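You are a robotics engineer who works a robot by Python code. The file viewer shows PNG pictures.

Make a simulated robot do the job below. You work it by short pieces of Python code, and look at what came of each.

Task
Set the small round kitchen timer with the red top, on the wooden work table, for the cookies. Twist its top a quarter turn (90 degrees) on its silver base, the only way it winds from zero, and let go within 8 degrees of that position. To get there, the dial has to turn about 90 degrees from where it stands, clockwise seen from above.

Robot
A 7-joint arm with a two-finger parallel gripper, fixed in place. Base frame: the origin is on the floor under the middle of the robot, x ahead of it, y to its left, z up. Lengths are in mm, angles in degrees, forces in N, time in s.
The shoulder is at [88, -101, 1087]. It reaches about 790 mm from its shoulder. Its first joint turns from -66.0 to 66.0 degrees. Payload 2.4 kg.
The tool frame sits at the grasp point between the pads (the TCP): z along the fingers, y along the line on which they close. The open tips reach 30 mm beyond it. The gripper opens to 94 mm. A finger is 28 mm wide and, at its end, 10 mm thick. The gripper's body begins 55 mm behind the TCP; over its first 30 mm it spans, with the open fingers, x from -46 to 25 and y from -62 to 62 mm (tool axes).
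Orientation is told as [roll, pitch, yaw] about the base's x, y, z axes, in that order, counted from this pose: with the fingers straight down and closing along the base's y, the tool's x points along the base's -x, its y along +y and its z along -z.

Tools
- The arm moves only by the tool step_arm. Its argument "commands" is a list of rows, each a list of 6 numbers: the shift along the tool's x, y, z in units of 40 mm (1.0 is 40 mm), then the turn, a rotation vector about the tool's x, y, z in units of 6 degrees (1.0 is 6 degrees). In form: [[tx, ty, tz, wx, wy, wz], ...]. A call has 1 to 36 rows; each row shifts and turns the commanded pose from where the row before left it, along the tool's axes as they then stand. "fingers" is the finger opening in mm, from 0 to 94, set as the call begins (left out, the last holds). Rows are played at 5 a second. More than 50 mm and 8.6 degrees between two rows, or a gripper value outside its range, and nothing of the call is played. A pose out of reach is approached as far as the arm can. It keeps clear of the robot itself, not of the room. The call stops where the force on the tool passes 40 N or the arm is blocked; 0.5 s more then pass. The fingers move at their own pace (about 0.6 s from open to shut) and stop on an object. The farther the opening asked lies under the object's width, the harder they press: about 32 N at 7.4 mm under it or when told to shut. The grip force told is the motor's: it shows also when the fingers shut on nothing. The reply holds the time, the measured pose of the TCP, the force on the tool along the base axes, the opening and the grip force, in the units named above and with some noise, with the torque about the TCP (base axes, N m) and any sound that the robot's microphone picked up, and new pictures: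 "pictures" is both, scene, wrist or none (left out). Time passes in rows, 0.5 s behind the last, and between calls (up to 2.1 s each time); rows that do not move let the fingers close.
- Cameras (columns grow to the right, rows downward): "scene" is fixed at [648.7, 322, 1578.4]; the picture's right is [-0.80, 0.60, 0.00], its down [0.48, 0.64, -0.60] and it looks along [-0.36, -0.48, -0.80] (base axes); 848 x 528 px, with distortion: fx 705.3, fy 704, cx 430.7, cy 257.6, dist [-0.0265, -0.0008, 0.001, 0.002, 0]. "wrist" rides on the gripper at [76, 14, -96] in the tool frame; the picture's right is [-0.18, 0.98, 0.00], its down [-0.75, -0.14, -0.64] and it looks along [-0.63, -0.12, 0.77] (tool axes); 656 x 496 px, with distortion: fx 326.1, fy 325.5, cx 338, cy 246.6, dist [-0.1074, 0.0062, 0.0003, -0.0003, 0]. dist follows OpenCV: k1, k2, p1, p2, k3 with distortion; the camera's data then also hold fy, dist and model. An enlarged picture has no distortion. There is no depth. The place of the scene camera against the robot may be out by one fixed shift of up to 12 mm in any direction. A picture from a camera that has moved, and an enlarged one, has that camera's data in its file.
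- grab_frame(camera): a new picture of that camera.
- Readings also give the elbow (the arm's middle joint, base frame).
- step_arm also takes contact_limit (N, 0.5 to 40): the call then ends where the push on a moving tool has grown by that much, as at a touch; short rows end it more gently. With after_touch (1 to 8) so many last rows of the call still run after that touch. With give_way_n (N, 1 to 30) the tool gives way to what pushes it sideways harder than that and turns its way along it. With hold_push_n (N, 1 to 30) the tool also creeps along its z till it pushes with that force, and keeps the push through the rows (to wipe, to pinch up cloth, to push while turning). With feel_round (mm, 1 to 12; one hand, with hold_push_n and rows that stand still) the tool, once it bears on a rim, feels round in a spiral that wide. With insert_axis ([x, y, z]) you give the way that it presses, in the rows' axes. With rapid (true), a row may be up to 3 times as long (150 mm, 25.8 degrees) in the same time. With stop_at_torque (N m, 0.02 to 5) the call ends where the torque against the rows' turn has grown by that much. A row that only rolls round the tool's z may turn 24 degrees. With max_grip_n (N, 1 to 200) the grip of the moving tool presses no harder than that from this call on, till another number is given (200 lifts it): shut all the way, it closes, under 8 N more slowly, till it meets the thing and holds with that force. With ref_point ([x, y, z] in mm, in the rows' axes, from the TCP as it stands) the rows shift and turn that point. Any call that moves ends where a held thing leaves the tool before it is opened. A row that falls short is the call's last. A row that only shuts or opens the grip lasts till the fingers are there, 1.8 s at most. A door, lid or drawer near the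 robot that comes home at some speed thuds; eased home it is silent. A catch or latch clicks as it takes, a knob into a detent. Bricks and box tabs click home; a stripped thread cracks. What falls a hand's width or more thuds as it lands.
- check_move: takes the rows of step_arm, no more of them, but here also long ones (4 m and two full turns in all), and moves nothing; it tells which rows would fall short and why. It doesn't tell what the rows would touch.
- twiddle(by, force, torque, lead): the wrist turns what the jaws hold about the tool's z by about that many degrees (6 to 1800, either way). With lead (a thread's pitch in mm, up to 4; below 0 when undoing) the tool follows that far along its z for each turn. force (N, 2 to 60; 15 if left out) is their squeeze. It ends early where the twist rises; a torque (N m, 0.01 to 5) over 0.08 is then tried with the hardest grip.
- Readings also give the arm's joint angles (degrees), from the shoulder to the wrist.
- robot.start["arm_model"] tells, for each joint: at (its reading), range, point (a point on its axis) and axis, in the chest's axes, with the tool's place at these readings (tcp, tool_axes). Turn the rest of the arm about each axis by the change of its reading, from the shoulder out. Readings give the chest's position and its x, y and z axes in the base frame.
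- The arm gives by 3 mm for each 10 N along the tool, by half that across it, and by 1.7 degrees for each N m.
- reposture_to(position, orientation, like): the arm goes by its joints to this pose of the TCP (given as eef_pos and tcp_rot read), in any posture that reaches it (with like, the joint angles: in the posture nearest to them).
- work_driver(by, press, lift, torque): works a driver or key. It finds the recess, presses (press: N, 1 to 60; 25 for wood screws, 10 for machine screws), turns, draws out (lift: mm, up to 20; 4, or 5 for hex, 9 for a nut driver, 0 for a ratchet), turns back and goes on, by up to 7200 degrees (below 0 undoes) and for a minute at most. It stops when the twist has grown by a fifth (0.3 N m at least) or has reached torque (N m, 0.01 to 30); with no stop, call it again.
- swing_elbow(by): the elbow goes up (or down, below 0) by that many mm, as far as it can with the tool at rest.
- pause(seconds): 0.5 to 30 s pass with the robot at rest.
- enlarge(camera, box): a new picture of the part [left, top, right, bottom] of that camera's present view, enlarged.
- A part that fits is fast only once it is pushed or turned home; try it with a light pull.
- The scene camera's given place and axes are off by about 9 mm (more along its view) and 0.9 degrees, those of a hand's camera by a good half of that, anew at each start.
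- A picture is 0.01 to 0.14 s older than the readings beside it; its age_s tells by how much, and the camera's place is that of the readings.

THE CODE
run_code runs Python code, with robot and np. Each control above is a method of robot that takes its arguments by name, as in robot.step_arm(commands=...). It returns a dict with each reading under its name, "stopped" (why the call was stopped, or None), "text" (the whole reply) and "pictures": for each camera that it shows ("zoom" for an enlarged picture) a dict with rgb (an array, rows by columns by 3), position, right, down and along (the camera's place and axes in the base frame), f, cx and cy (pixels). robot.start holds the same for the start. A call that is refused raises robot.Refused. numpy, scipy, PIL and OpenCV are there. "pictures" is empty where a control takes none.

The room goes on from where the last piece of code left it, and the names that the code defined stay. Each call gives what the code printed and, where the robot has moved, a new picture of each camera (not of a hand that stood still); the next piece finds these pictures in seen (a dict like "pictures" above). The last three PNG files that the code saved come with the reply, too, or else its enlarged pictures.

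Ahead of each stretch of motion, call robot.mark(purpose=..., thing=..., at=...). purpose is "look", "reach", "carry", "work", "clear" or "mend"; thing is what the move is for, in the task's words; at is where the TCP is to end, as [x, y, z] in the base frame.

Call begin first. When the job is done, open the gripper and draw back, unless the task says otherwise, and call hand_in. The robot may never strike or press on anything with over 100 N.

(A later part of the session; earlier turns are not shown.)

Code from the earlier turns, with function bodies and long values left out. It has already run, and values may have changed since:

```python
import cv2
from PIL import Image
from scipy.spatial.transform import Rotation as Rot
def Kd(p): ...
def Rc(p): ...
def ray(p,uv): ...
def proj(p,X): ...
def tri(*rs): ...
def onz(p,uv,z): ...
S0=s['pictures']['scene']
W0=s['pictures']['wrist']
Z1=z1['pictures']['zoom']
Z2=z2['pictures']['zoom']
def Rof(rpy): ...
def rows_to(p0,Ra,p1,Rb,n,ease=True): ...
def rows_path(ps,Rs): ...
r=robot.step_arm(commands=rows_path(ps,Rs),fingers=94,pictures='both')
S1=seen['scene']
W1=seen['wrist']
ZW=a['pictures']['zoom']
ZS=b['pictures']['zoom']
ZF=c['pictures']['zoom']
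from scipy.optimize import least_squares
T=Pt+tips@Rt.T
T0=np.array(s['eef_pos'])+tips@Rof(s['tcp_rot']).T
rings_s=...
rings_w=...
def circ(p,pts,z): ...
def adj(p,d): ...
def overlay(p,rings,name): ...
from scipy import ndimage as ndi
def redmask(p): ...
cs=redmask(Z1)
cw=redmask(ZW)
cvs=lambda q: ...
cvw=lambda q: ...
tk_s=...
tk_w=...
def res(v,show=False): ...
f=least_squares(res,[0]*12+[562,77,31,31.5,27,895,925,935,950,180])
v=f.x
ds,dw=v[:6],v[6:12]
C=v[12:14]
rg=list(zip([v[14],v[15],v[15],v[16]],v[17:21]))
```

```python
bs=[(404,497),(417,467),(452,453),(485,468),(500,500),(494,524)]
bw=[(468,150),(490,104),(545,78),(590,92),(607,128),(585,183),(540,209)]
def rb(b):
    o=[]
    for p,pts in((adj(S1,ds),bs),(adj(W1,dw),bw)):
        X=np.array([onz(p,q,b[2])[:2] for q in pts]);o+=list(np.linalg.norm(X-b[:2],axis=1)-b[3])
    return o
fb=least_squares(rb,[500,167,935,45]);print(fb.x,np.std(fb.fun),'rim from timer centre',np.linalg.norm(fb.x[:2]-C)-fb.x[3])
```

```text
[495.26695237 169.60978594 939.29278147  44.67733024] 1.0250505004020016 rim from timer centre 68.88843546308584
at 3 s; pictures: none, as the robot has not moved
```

```python
G=[558.7,75.4,967.5]
robot.mark(purpose='reach',thing='red top of the kitchen timer',at=G)
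r2=robot.step_arm(commands=rows_to(r['eef_pos'],Rof(r['tcp_rot']),G,Rof([0,0,45]),6),fingers=78,pictures='both')
print(r2['text'])
ZW2=robot.enlarge(camera='wrist',box=[225,95,475,285])['pictures']['zoom']
ZS2=robot.enlarge(camera='scene',box=[235,390,445,525])['pictures']['zoom']
overlay(adj(ZW2,dw),rg,'o1.png');overlay(adj(ZS2,ds),rg[1:2],'o2.png')
```

```text
t: 4.8
eef_pos: [559.2, 75.2, 968.2]
tcp_rot: [-0.2, -0.2, 44.9]
ft_force: [0.5, 0.2, 1.2]
moment: [0.02, -0.01, 0.0]
gripper_width: 77.9
grip_force: 0.2
joint angles: [20.3, -35.9, 43.9, 84.0, -0.2, 51.8, -29.2]
elbow: [336.7, 14.9, 1309.8]
joints allow a turn about the tool's z of: [210.0, -140.0]
chest position: [-1.2, 0.2, 1118.2]
chest axes: [[1.0, 0.0, 0.0], [0.0, 1.0, 0.0], [0.0, 0.0, 1.0]]
at 5 s; pictures: scene, wrist, o1.png, o2.png
```

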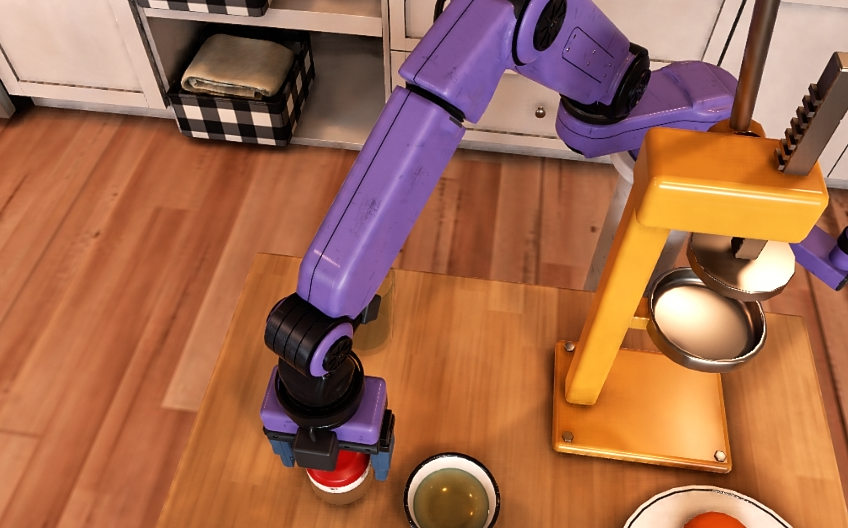

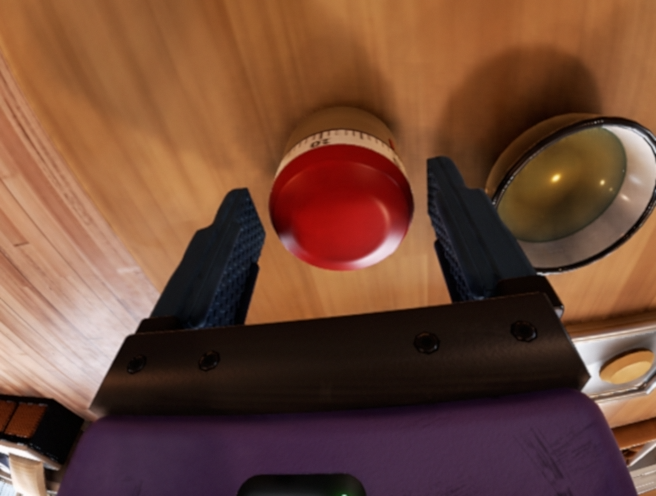

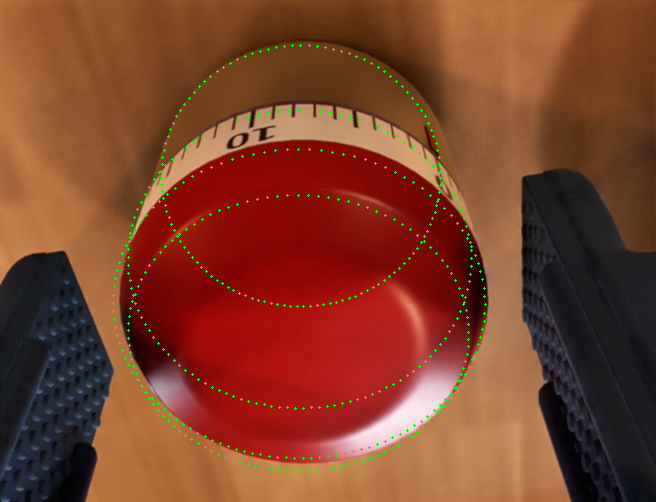

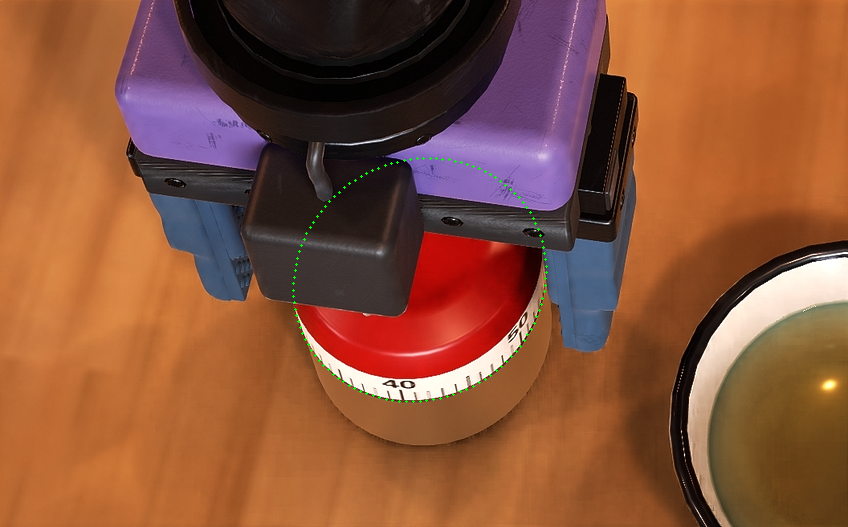

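```python
cw2=redmask(ZW2)
rings_w2={'bottom':[(200,89),(250,52),(305,42),(360,53),(410,90)],'seam':[(180,151),(213,123),(251,107),(295,101),(354,109),(395,130)],
 'red':[tuple(q) for q in cw2[::30] if q[1]<205],'sh':[(305,463),(230,449),(380,447),(338,191),(176,236),(385,207)]}
tk_w2={10:(251,108),5:(354,110),8:(294,102),12:(212,124)}
P2=np.array(r2['eef_pos']);R2=Rof(r2['tcp_rot'])
T2=P2+np.array([[14,-39,30],[-14,-39,30],[14,39,30],[-14,39,30]])@R2.T
def res2(w):
    v=w[:22];e=w[22:28];out=list(res(v))+list(e/[.5,.5,.5,.2,.2,.2])
    ds,dw=v[:6],v[6:12];c=v[12:14];rr=[v[14],v[15],v[15],v[16]];zs=v[17:21];a0=v[21]
    p=adj(ZW2,dw+e)
    for i,k in enumerate(('bottom','seam','red','sh')):
        X=np.array([onz(p,q,zs[i])[:2] for q in rings_w2[k]]);out+=list((np.linalg.norm(X-c,axis=1)-rr[i])/0.4)
    for k,q in tk_w2.items():
        a=np.radians(a0+6*k);out+=list((onz(p,q,zs[1])[:2]-c-rr[1]*np.array([np.cos(a),np.sin(a)]))/0.4)
    out+=list(((proj(adj(ZS2,ds),T2[[1,3]])-[(246,300),(563,347)])/4).ravel())
    out+=list(((proj(p,T2)-[(65,252),(112,368),(524,177),(523,318)])/3.5).ravel())
    return np.array(out)
f2=least_squares(res2,list(v)+[0]*6);w=f2.x;print(w.round(2));print(f2.fun[-55:].round(1))
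print(np.sqrt(np.diag(np.linalg.inv(f2.jac.T@f2.jac))).round(2))
```

```text
[  0.51   0.9  -12.9    0.66   0.75  -0.6    0.6   -1.47   0.14  -0.21  -0.17  -0.57 558.96  75.51  30.05  31.19  27.42 898.62 934.36 949.33 956.45
 170.16  -0.35   0.69  -0.09  -0.09  -0.1   -0.1 ]
[-0.9 -0.1 -0.7  1.4 -0.2 -0.4 -0.5 -0.5 -1.5 -0.5 -0.7 -0.6 -1.2 -0.8  0.8  1.2  0.9  0.4 -1.2  0.5  0.2  0.1 -0.3 -0.3 -0.   0.1  0.2  0.3  0.2
 -0.2 -0.5 -0.6 -0.1 -0.9 -0.5 -0.5 -0.6 -0.2  0.6 -1.   0.4  0.6 -1.   0.4  0.5 -0.5  0.2  0.6 -0.8  1.5  1.4 -1.3  0.1 -0.9 -0.2]
[2.81 2.98 1.9  0.23 0.23 0.15 0.55 0.57 0.58 0.17 0.17 0.16 0.27 0.24 0.3  0.17 0.13 1.4  0.7  0.69 0.54 0.25 0.37 0.36 0.39 0.13 0.14 0.17]
at 5 s; pictures: none, as the robot has not moved
```

```python
v=w[:22];ds,dw=v[:6],v[6:12];C=v[12:14];rg=list(zip([v[14],v[15],v[15],v[16]],v[17:21]))
robot.mark(purpose='reach',thing='red top of the kitchen timer',at=[559,75.4,968])
r3=robot.step_arm(commands=[[0]*6],fingers=54,pictures='both')
print(r3['text'])
ZW3=robot.enlarge(camera='wrist',box=[225,95,475,285])['pictures']['zoom']
ZS3=robot.enlarge(camera='scene',box=[235,390,445,525])['pictures']['zoom']
```

```text
t: 6.2
eef_pos: [559.0, 75.3, 968.2]
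tcp_rot: [-0.2, -0.2, 44.9]
ft_force: [0.1, 0.6, 1.3]
mean force: [0.0, 0.05, 0.16]
moment: [0.03, -0.03, 0.01]
gripper_width: 60.7
grip_force: 31.7
joint angles: [20.3, -35.9, 43.9, 84.1, -0.2, 51.8, -29.2]
elbow: [336.7, 14.9, 1309.8]
joints allow a turn about the tool's z of: [210.0, -140.0]
chest position: [-1.2, 0.2, 1118.2]
chest axes: [[1.0, 0.0, 0.0], [0.0, 1.0, 0.0], [0.0, 0.0, 1.0]]
at 6 s; pictures: scene, wrist, 016_zoom.png, 017_zoom.png
```

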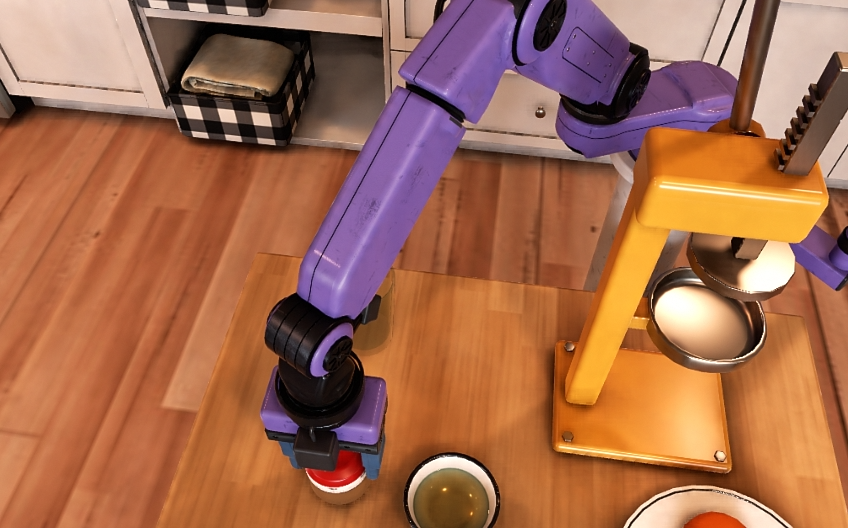

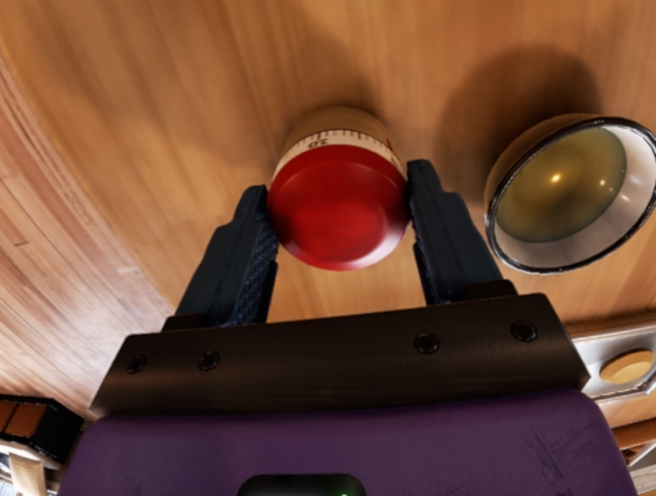

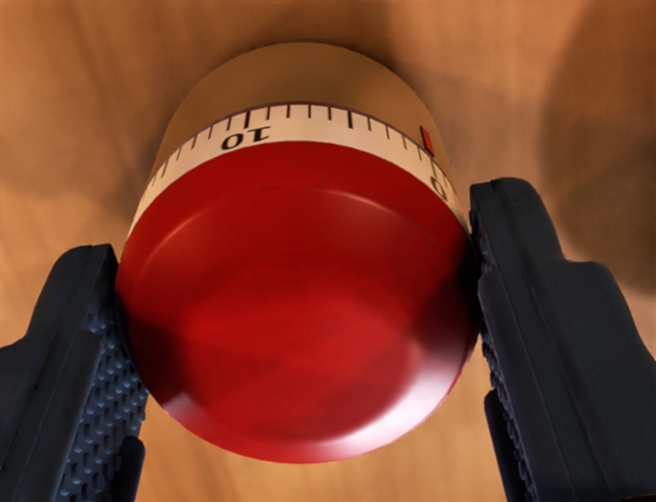

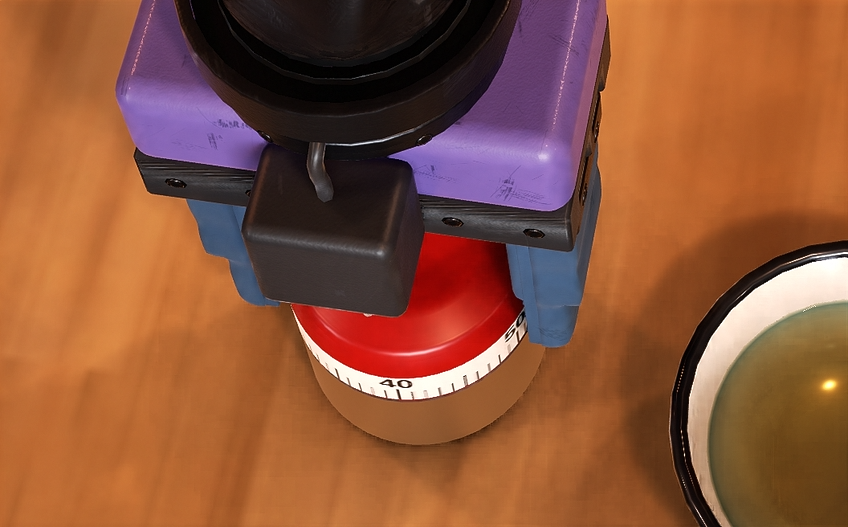

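```python
robot.mark(purpose='work',thing='red top of the kitchen timer',at=[559,75.4,968])
r4=robot.step_arm(commands=[[0]*6]+[[0,0,0,0,0,1.0]]*4,hold_push_n=8,pictures='both')
print(r4['text'])
ZW4=robot.enlarge(camera='wrist',box=[225,95,475,285])['pictures']['zoom']
ZS4=robot.enlarge(camera='scene',box=[235,390,445,525])['pictures']['zoom']
```

```text
t: 7.7
eef_pos: [559.1, 75.4, 968.2]
tcp_rot: [-0.2, -0.1, 21.0]
ft_force: [-2.1, -0.5, 8.7]
moment: [-0.03, 0.12, 0.02]
gripper_width: 60.7
grip_force: 31.6
joint angles: [17.7, -32.8, 43.5, 85.0, -0.3, 51.4, -5.8]
elbow: [340.0, 18.3, 1312.1]
joints allow a turn about the tool's z of: [180.0, -170.0]
chest position: [-1.4, 0.2, 1118.2]
chest axes: [[1.0, 0.0, 0.0002], [0.0, 1.0, 0.0], [-0.0002, 0.0, 1.0]]
at 8 s; pictures: scene, wrist, 020_zoom.png, 021_zoom.png
```

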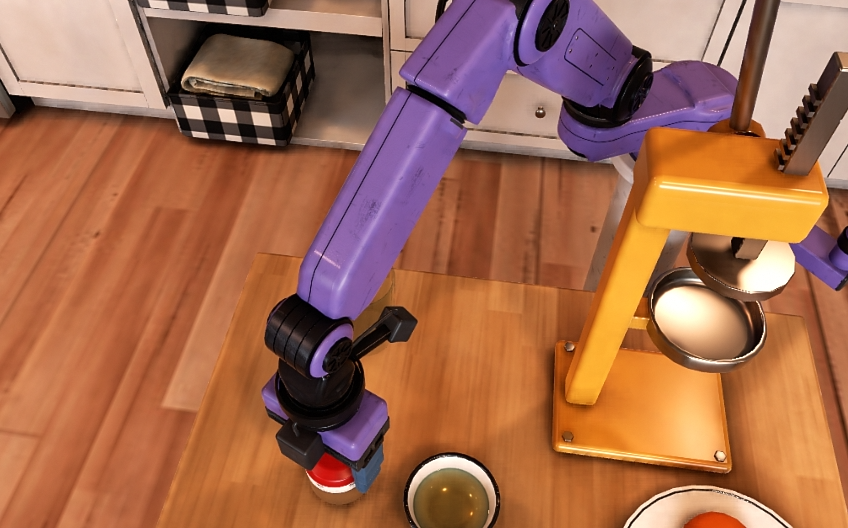

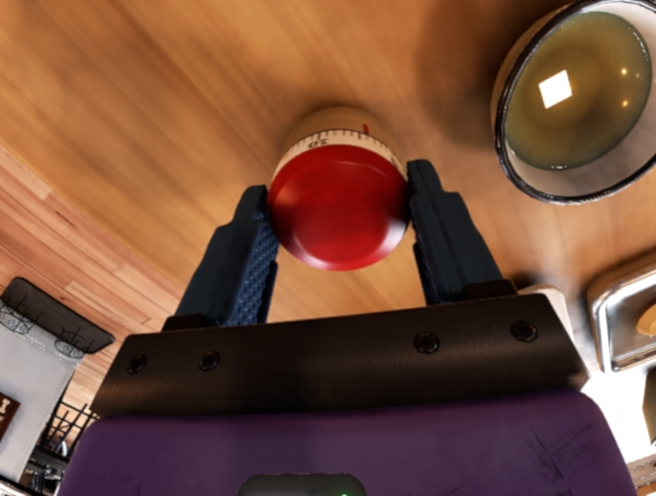

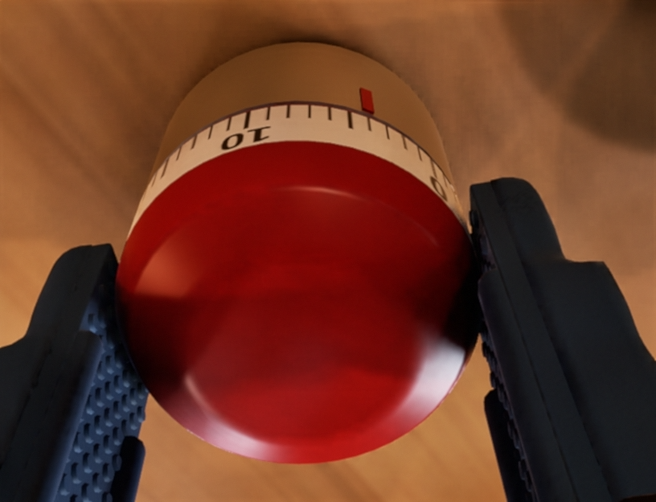

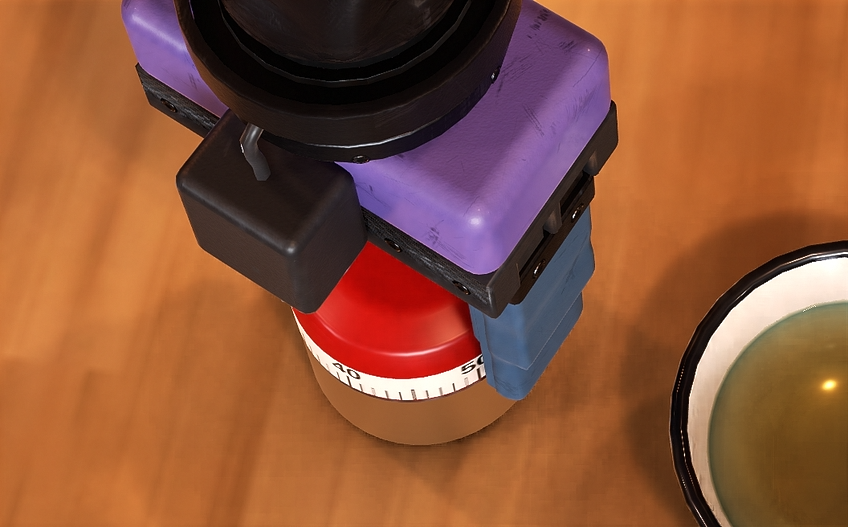

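```python
robot.mark(purpose='work',thing='red top of the kitchen timer',at=[559,75.4,968])
st=[0.9,1.25,1.35,1.35,1.35,1.35,1.3,1.1,0.7,0.4];print(sum(st)*6)
r5=robot.step_arm(commands=[[0,0,0,0,0,x] for x in st],hold_push_n=8,pictures='both')
print(r5['text'])
ZW5=robot.enlarge(camera='wrist',box=[255,90,405,205])['pictures']['zoom']
ZS5=robot.enlarge(camera='scene',box=[235,390,445,525])['pictures']['zoom']
```

```text
66.30000000000001
t: 10.0
eef_pos: [559.4, 75.4, 968.2]
tcp_rot: [-0.2, -0.1, -44.9]
ft_force: [-2.3, -1.0, 8.0]
moment: [0.03, 0.04, 0.02]
gripper_width: 60.7
grip_force: 31.3
joint angles: [10.5, -23.6, 42.3, 87.3, -0.3, 50.6, 58.3]
elbow: [344.1, 23.5, 1317.5]
joints allow a turn about the tool's z of: [120.0, -230.0]
chest position: [-1.4, 0.2, 1118.2]
chest axes: [[1.0, 0.0, 0.0002], [0.0, 1.0, 0.0], [-0.0002, 0.0, 1.0]]
at 10 s; pictures: scene, wrist, 024_zoom.png, 025_zoom.png
```

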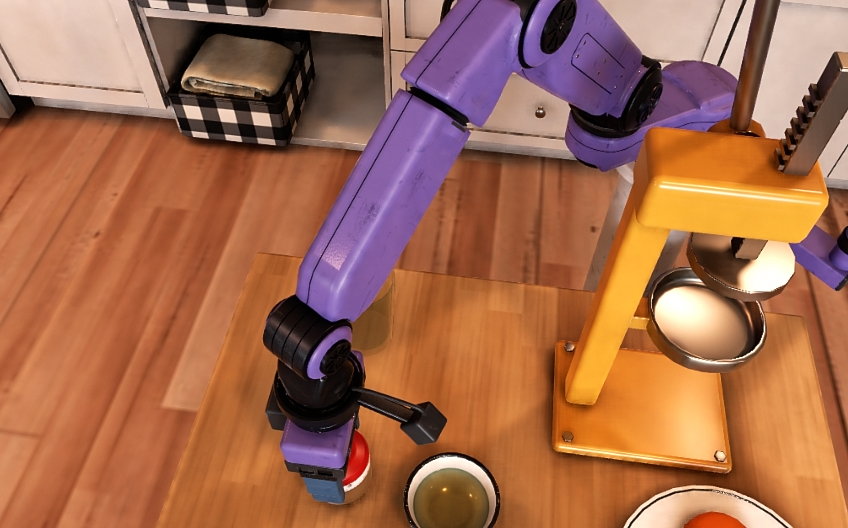

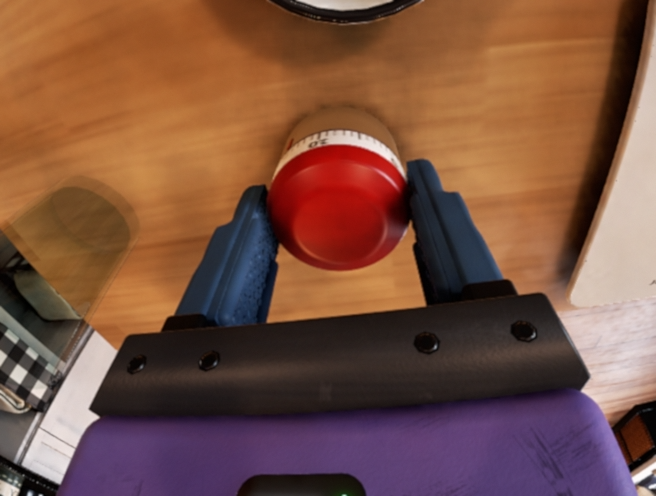

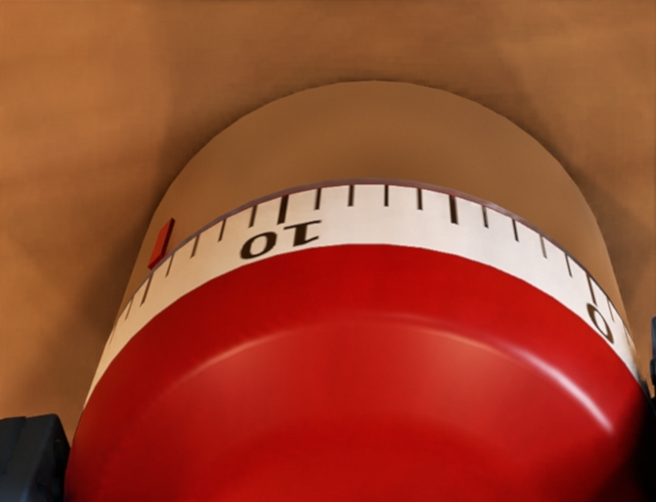

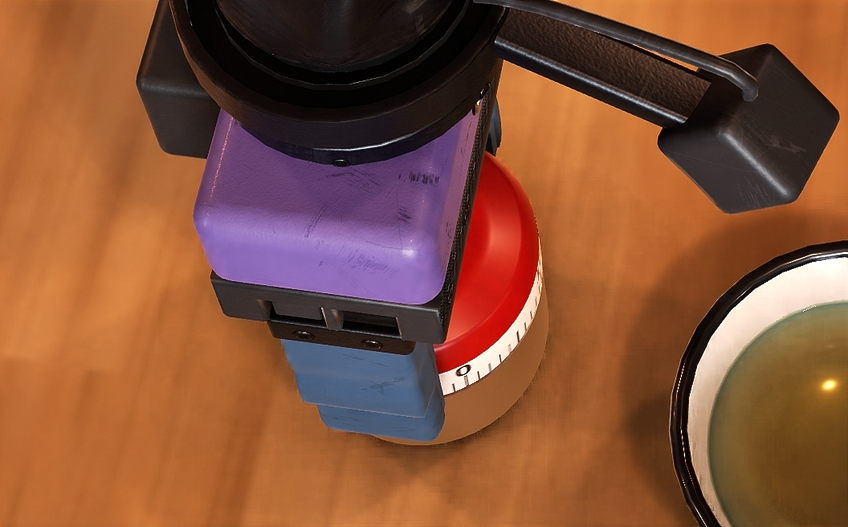

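```python
robot.mark(purpose='clear',thing='kitchen timer with the red top',at=[559,75,1070])
r6=robot.step_arm(commands=[[0]*6],fingers=82)
print(r6['gripper_width'],r6['ft_force'])
if r6['gripper_width']>74:
    r7=robot.step_arm(commands=[[0,0,-x,0,0,0] for x in (0.25,0.45,0.6,0.6,0.45,0.25)],pictures='both')
    print(r7['text'])
ZW7=robot.enlarge(camera='wrist',box=[280,50,420,170])['pictures']['zoom']
ZS7=robot.enlarge(camera='scene',box=[268,410,408,520])['pictures']['zoom']
```

```text
81.7 [0.9, 1.0, -0.2]
t: 12.5
eef_pos: [558.2, 75.8, 1068.8]
tcp_rot: [-0.3, -0.1, -45.1]
ft_force: [0.0, 0.1, -0.3]
moment: [0.01, -0.01, -0.02]
gripper_width: 81.7
grip_force: 0.0
joint angles: [8.7, -21.4, 32.9, 80.5, -0.3, 66.7, 57.8]
elbow: [307.8, 20.0, 1346.2]
joints allow a turn about the tool's z of: [120.0, -230.0]
chest position: [-1.2, 0.2, 1118.2]
chest axes: [[1.0, 0.0, 0.0], [0.0, 1.0, 0.0], [0.0, 0.0, 1.0]]
at 13 s; pictures: scene, wrist, 029_zoom.png, 030_zoom.png
```

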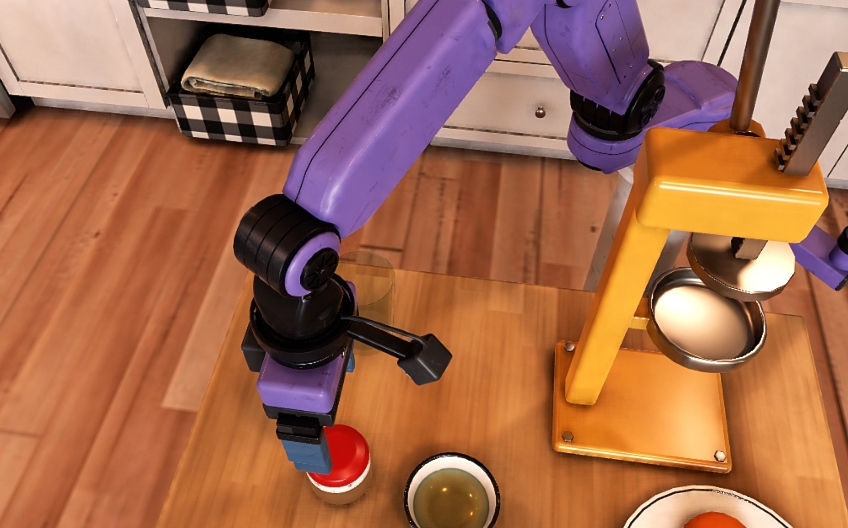

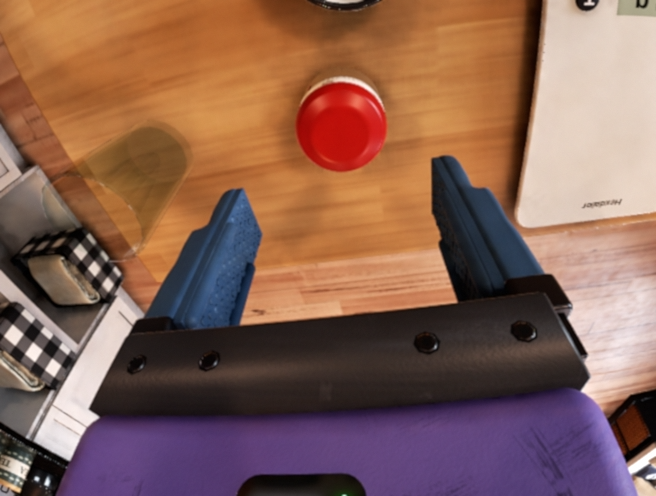

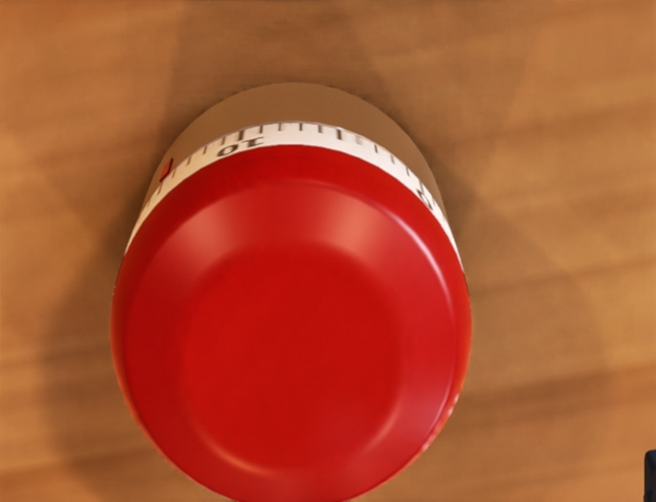

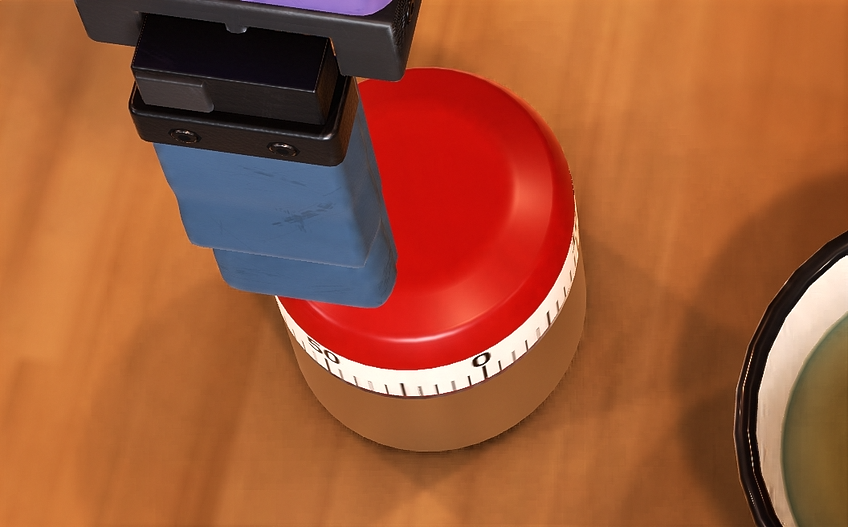

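Request:
hand_in()

```text
Handed in.
```

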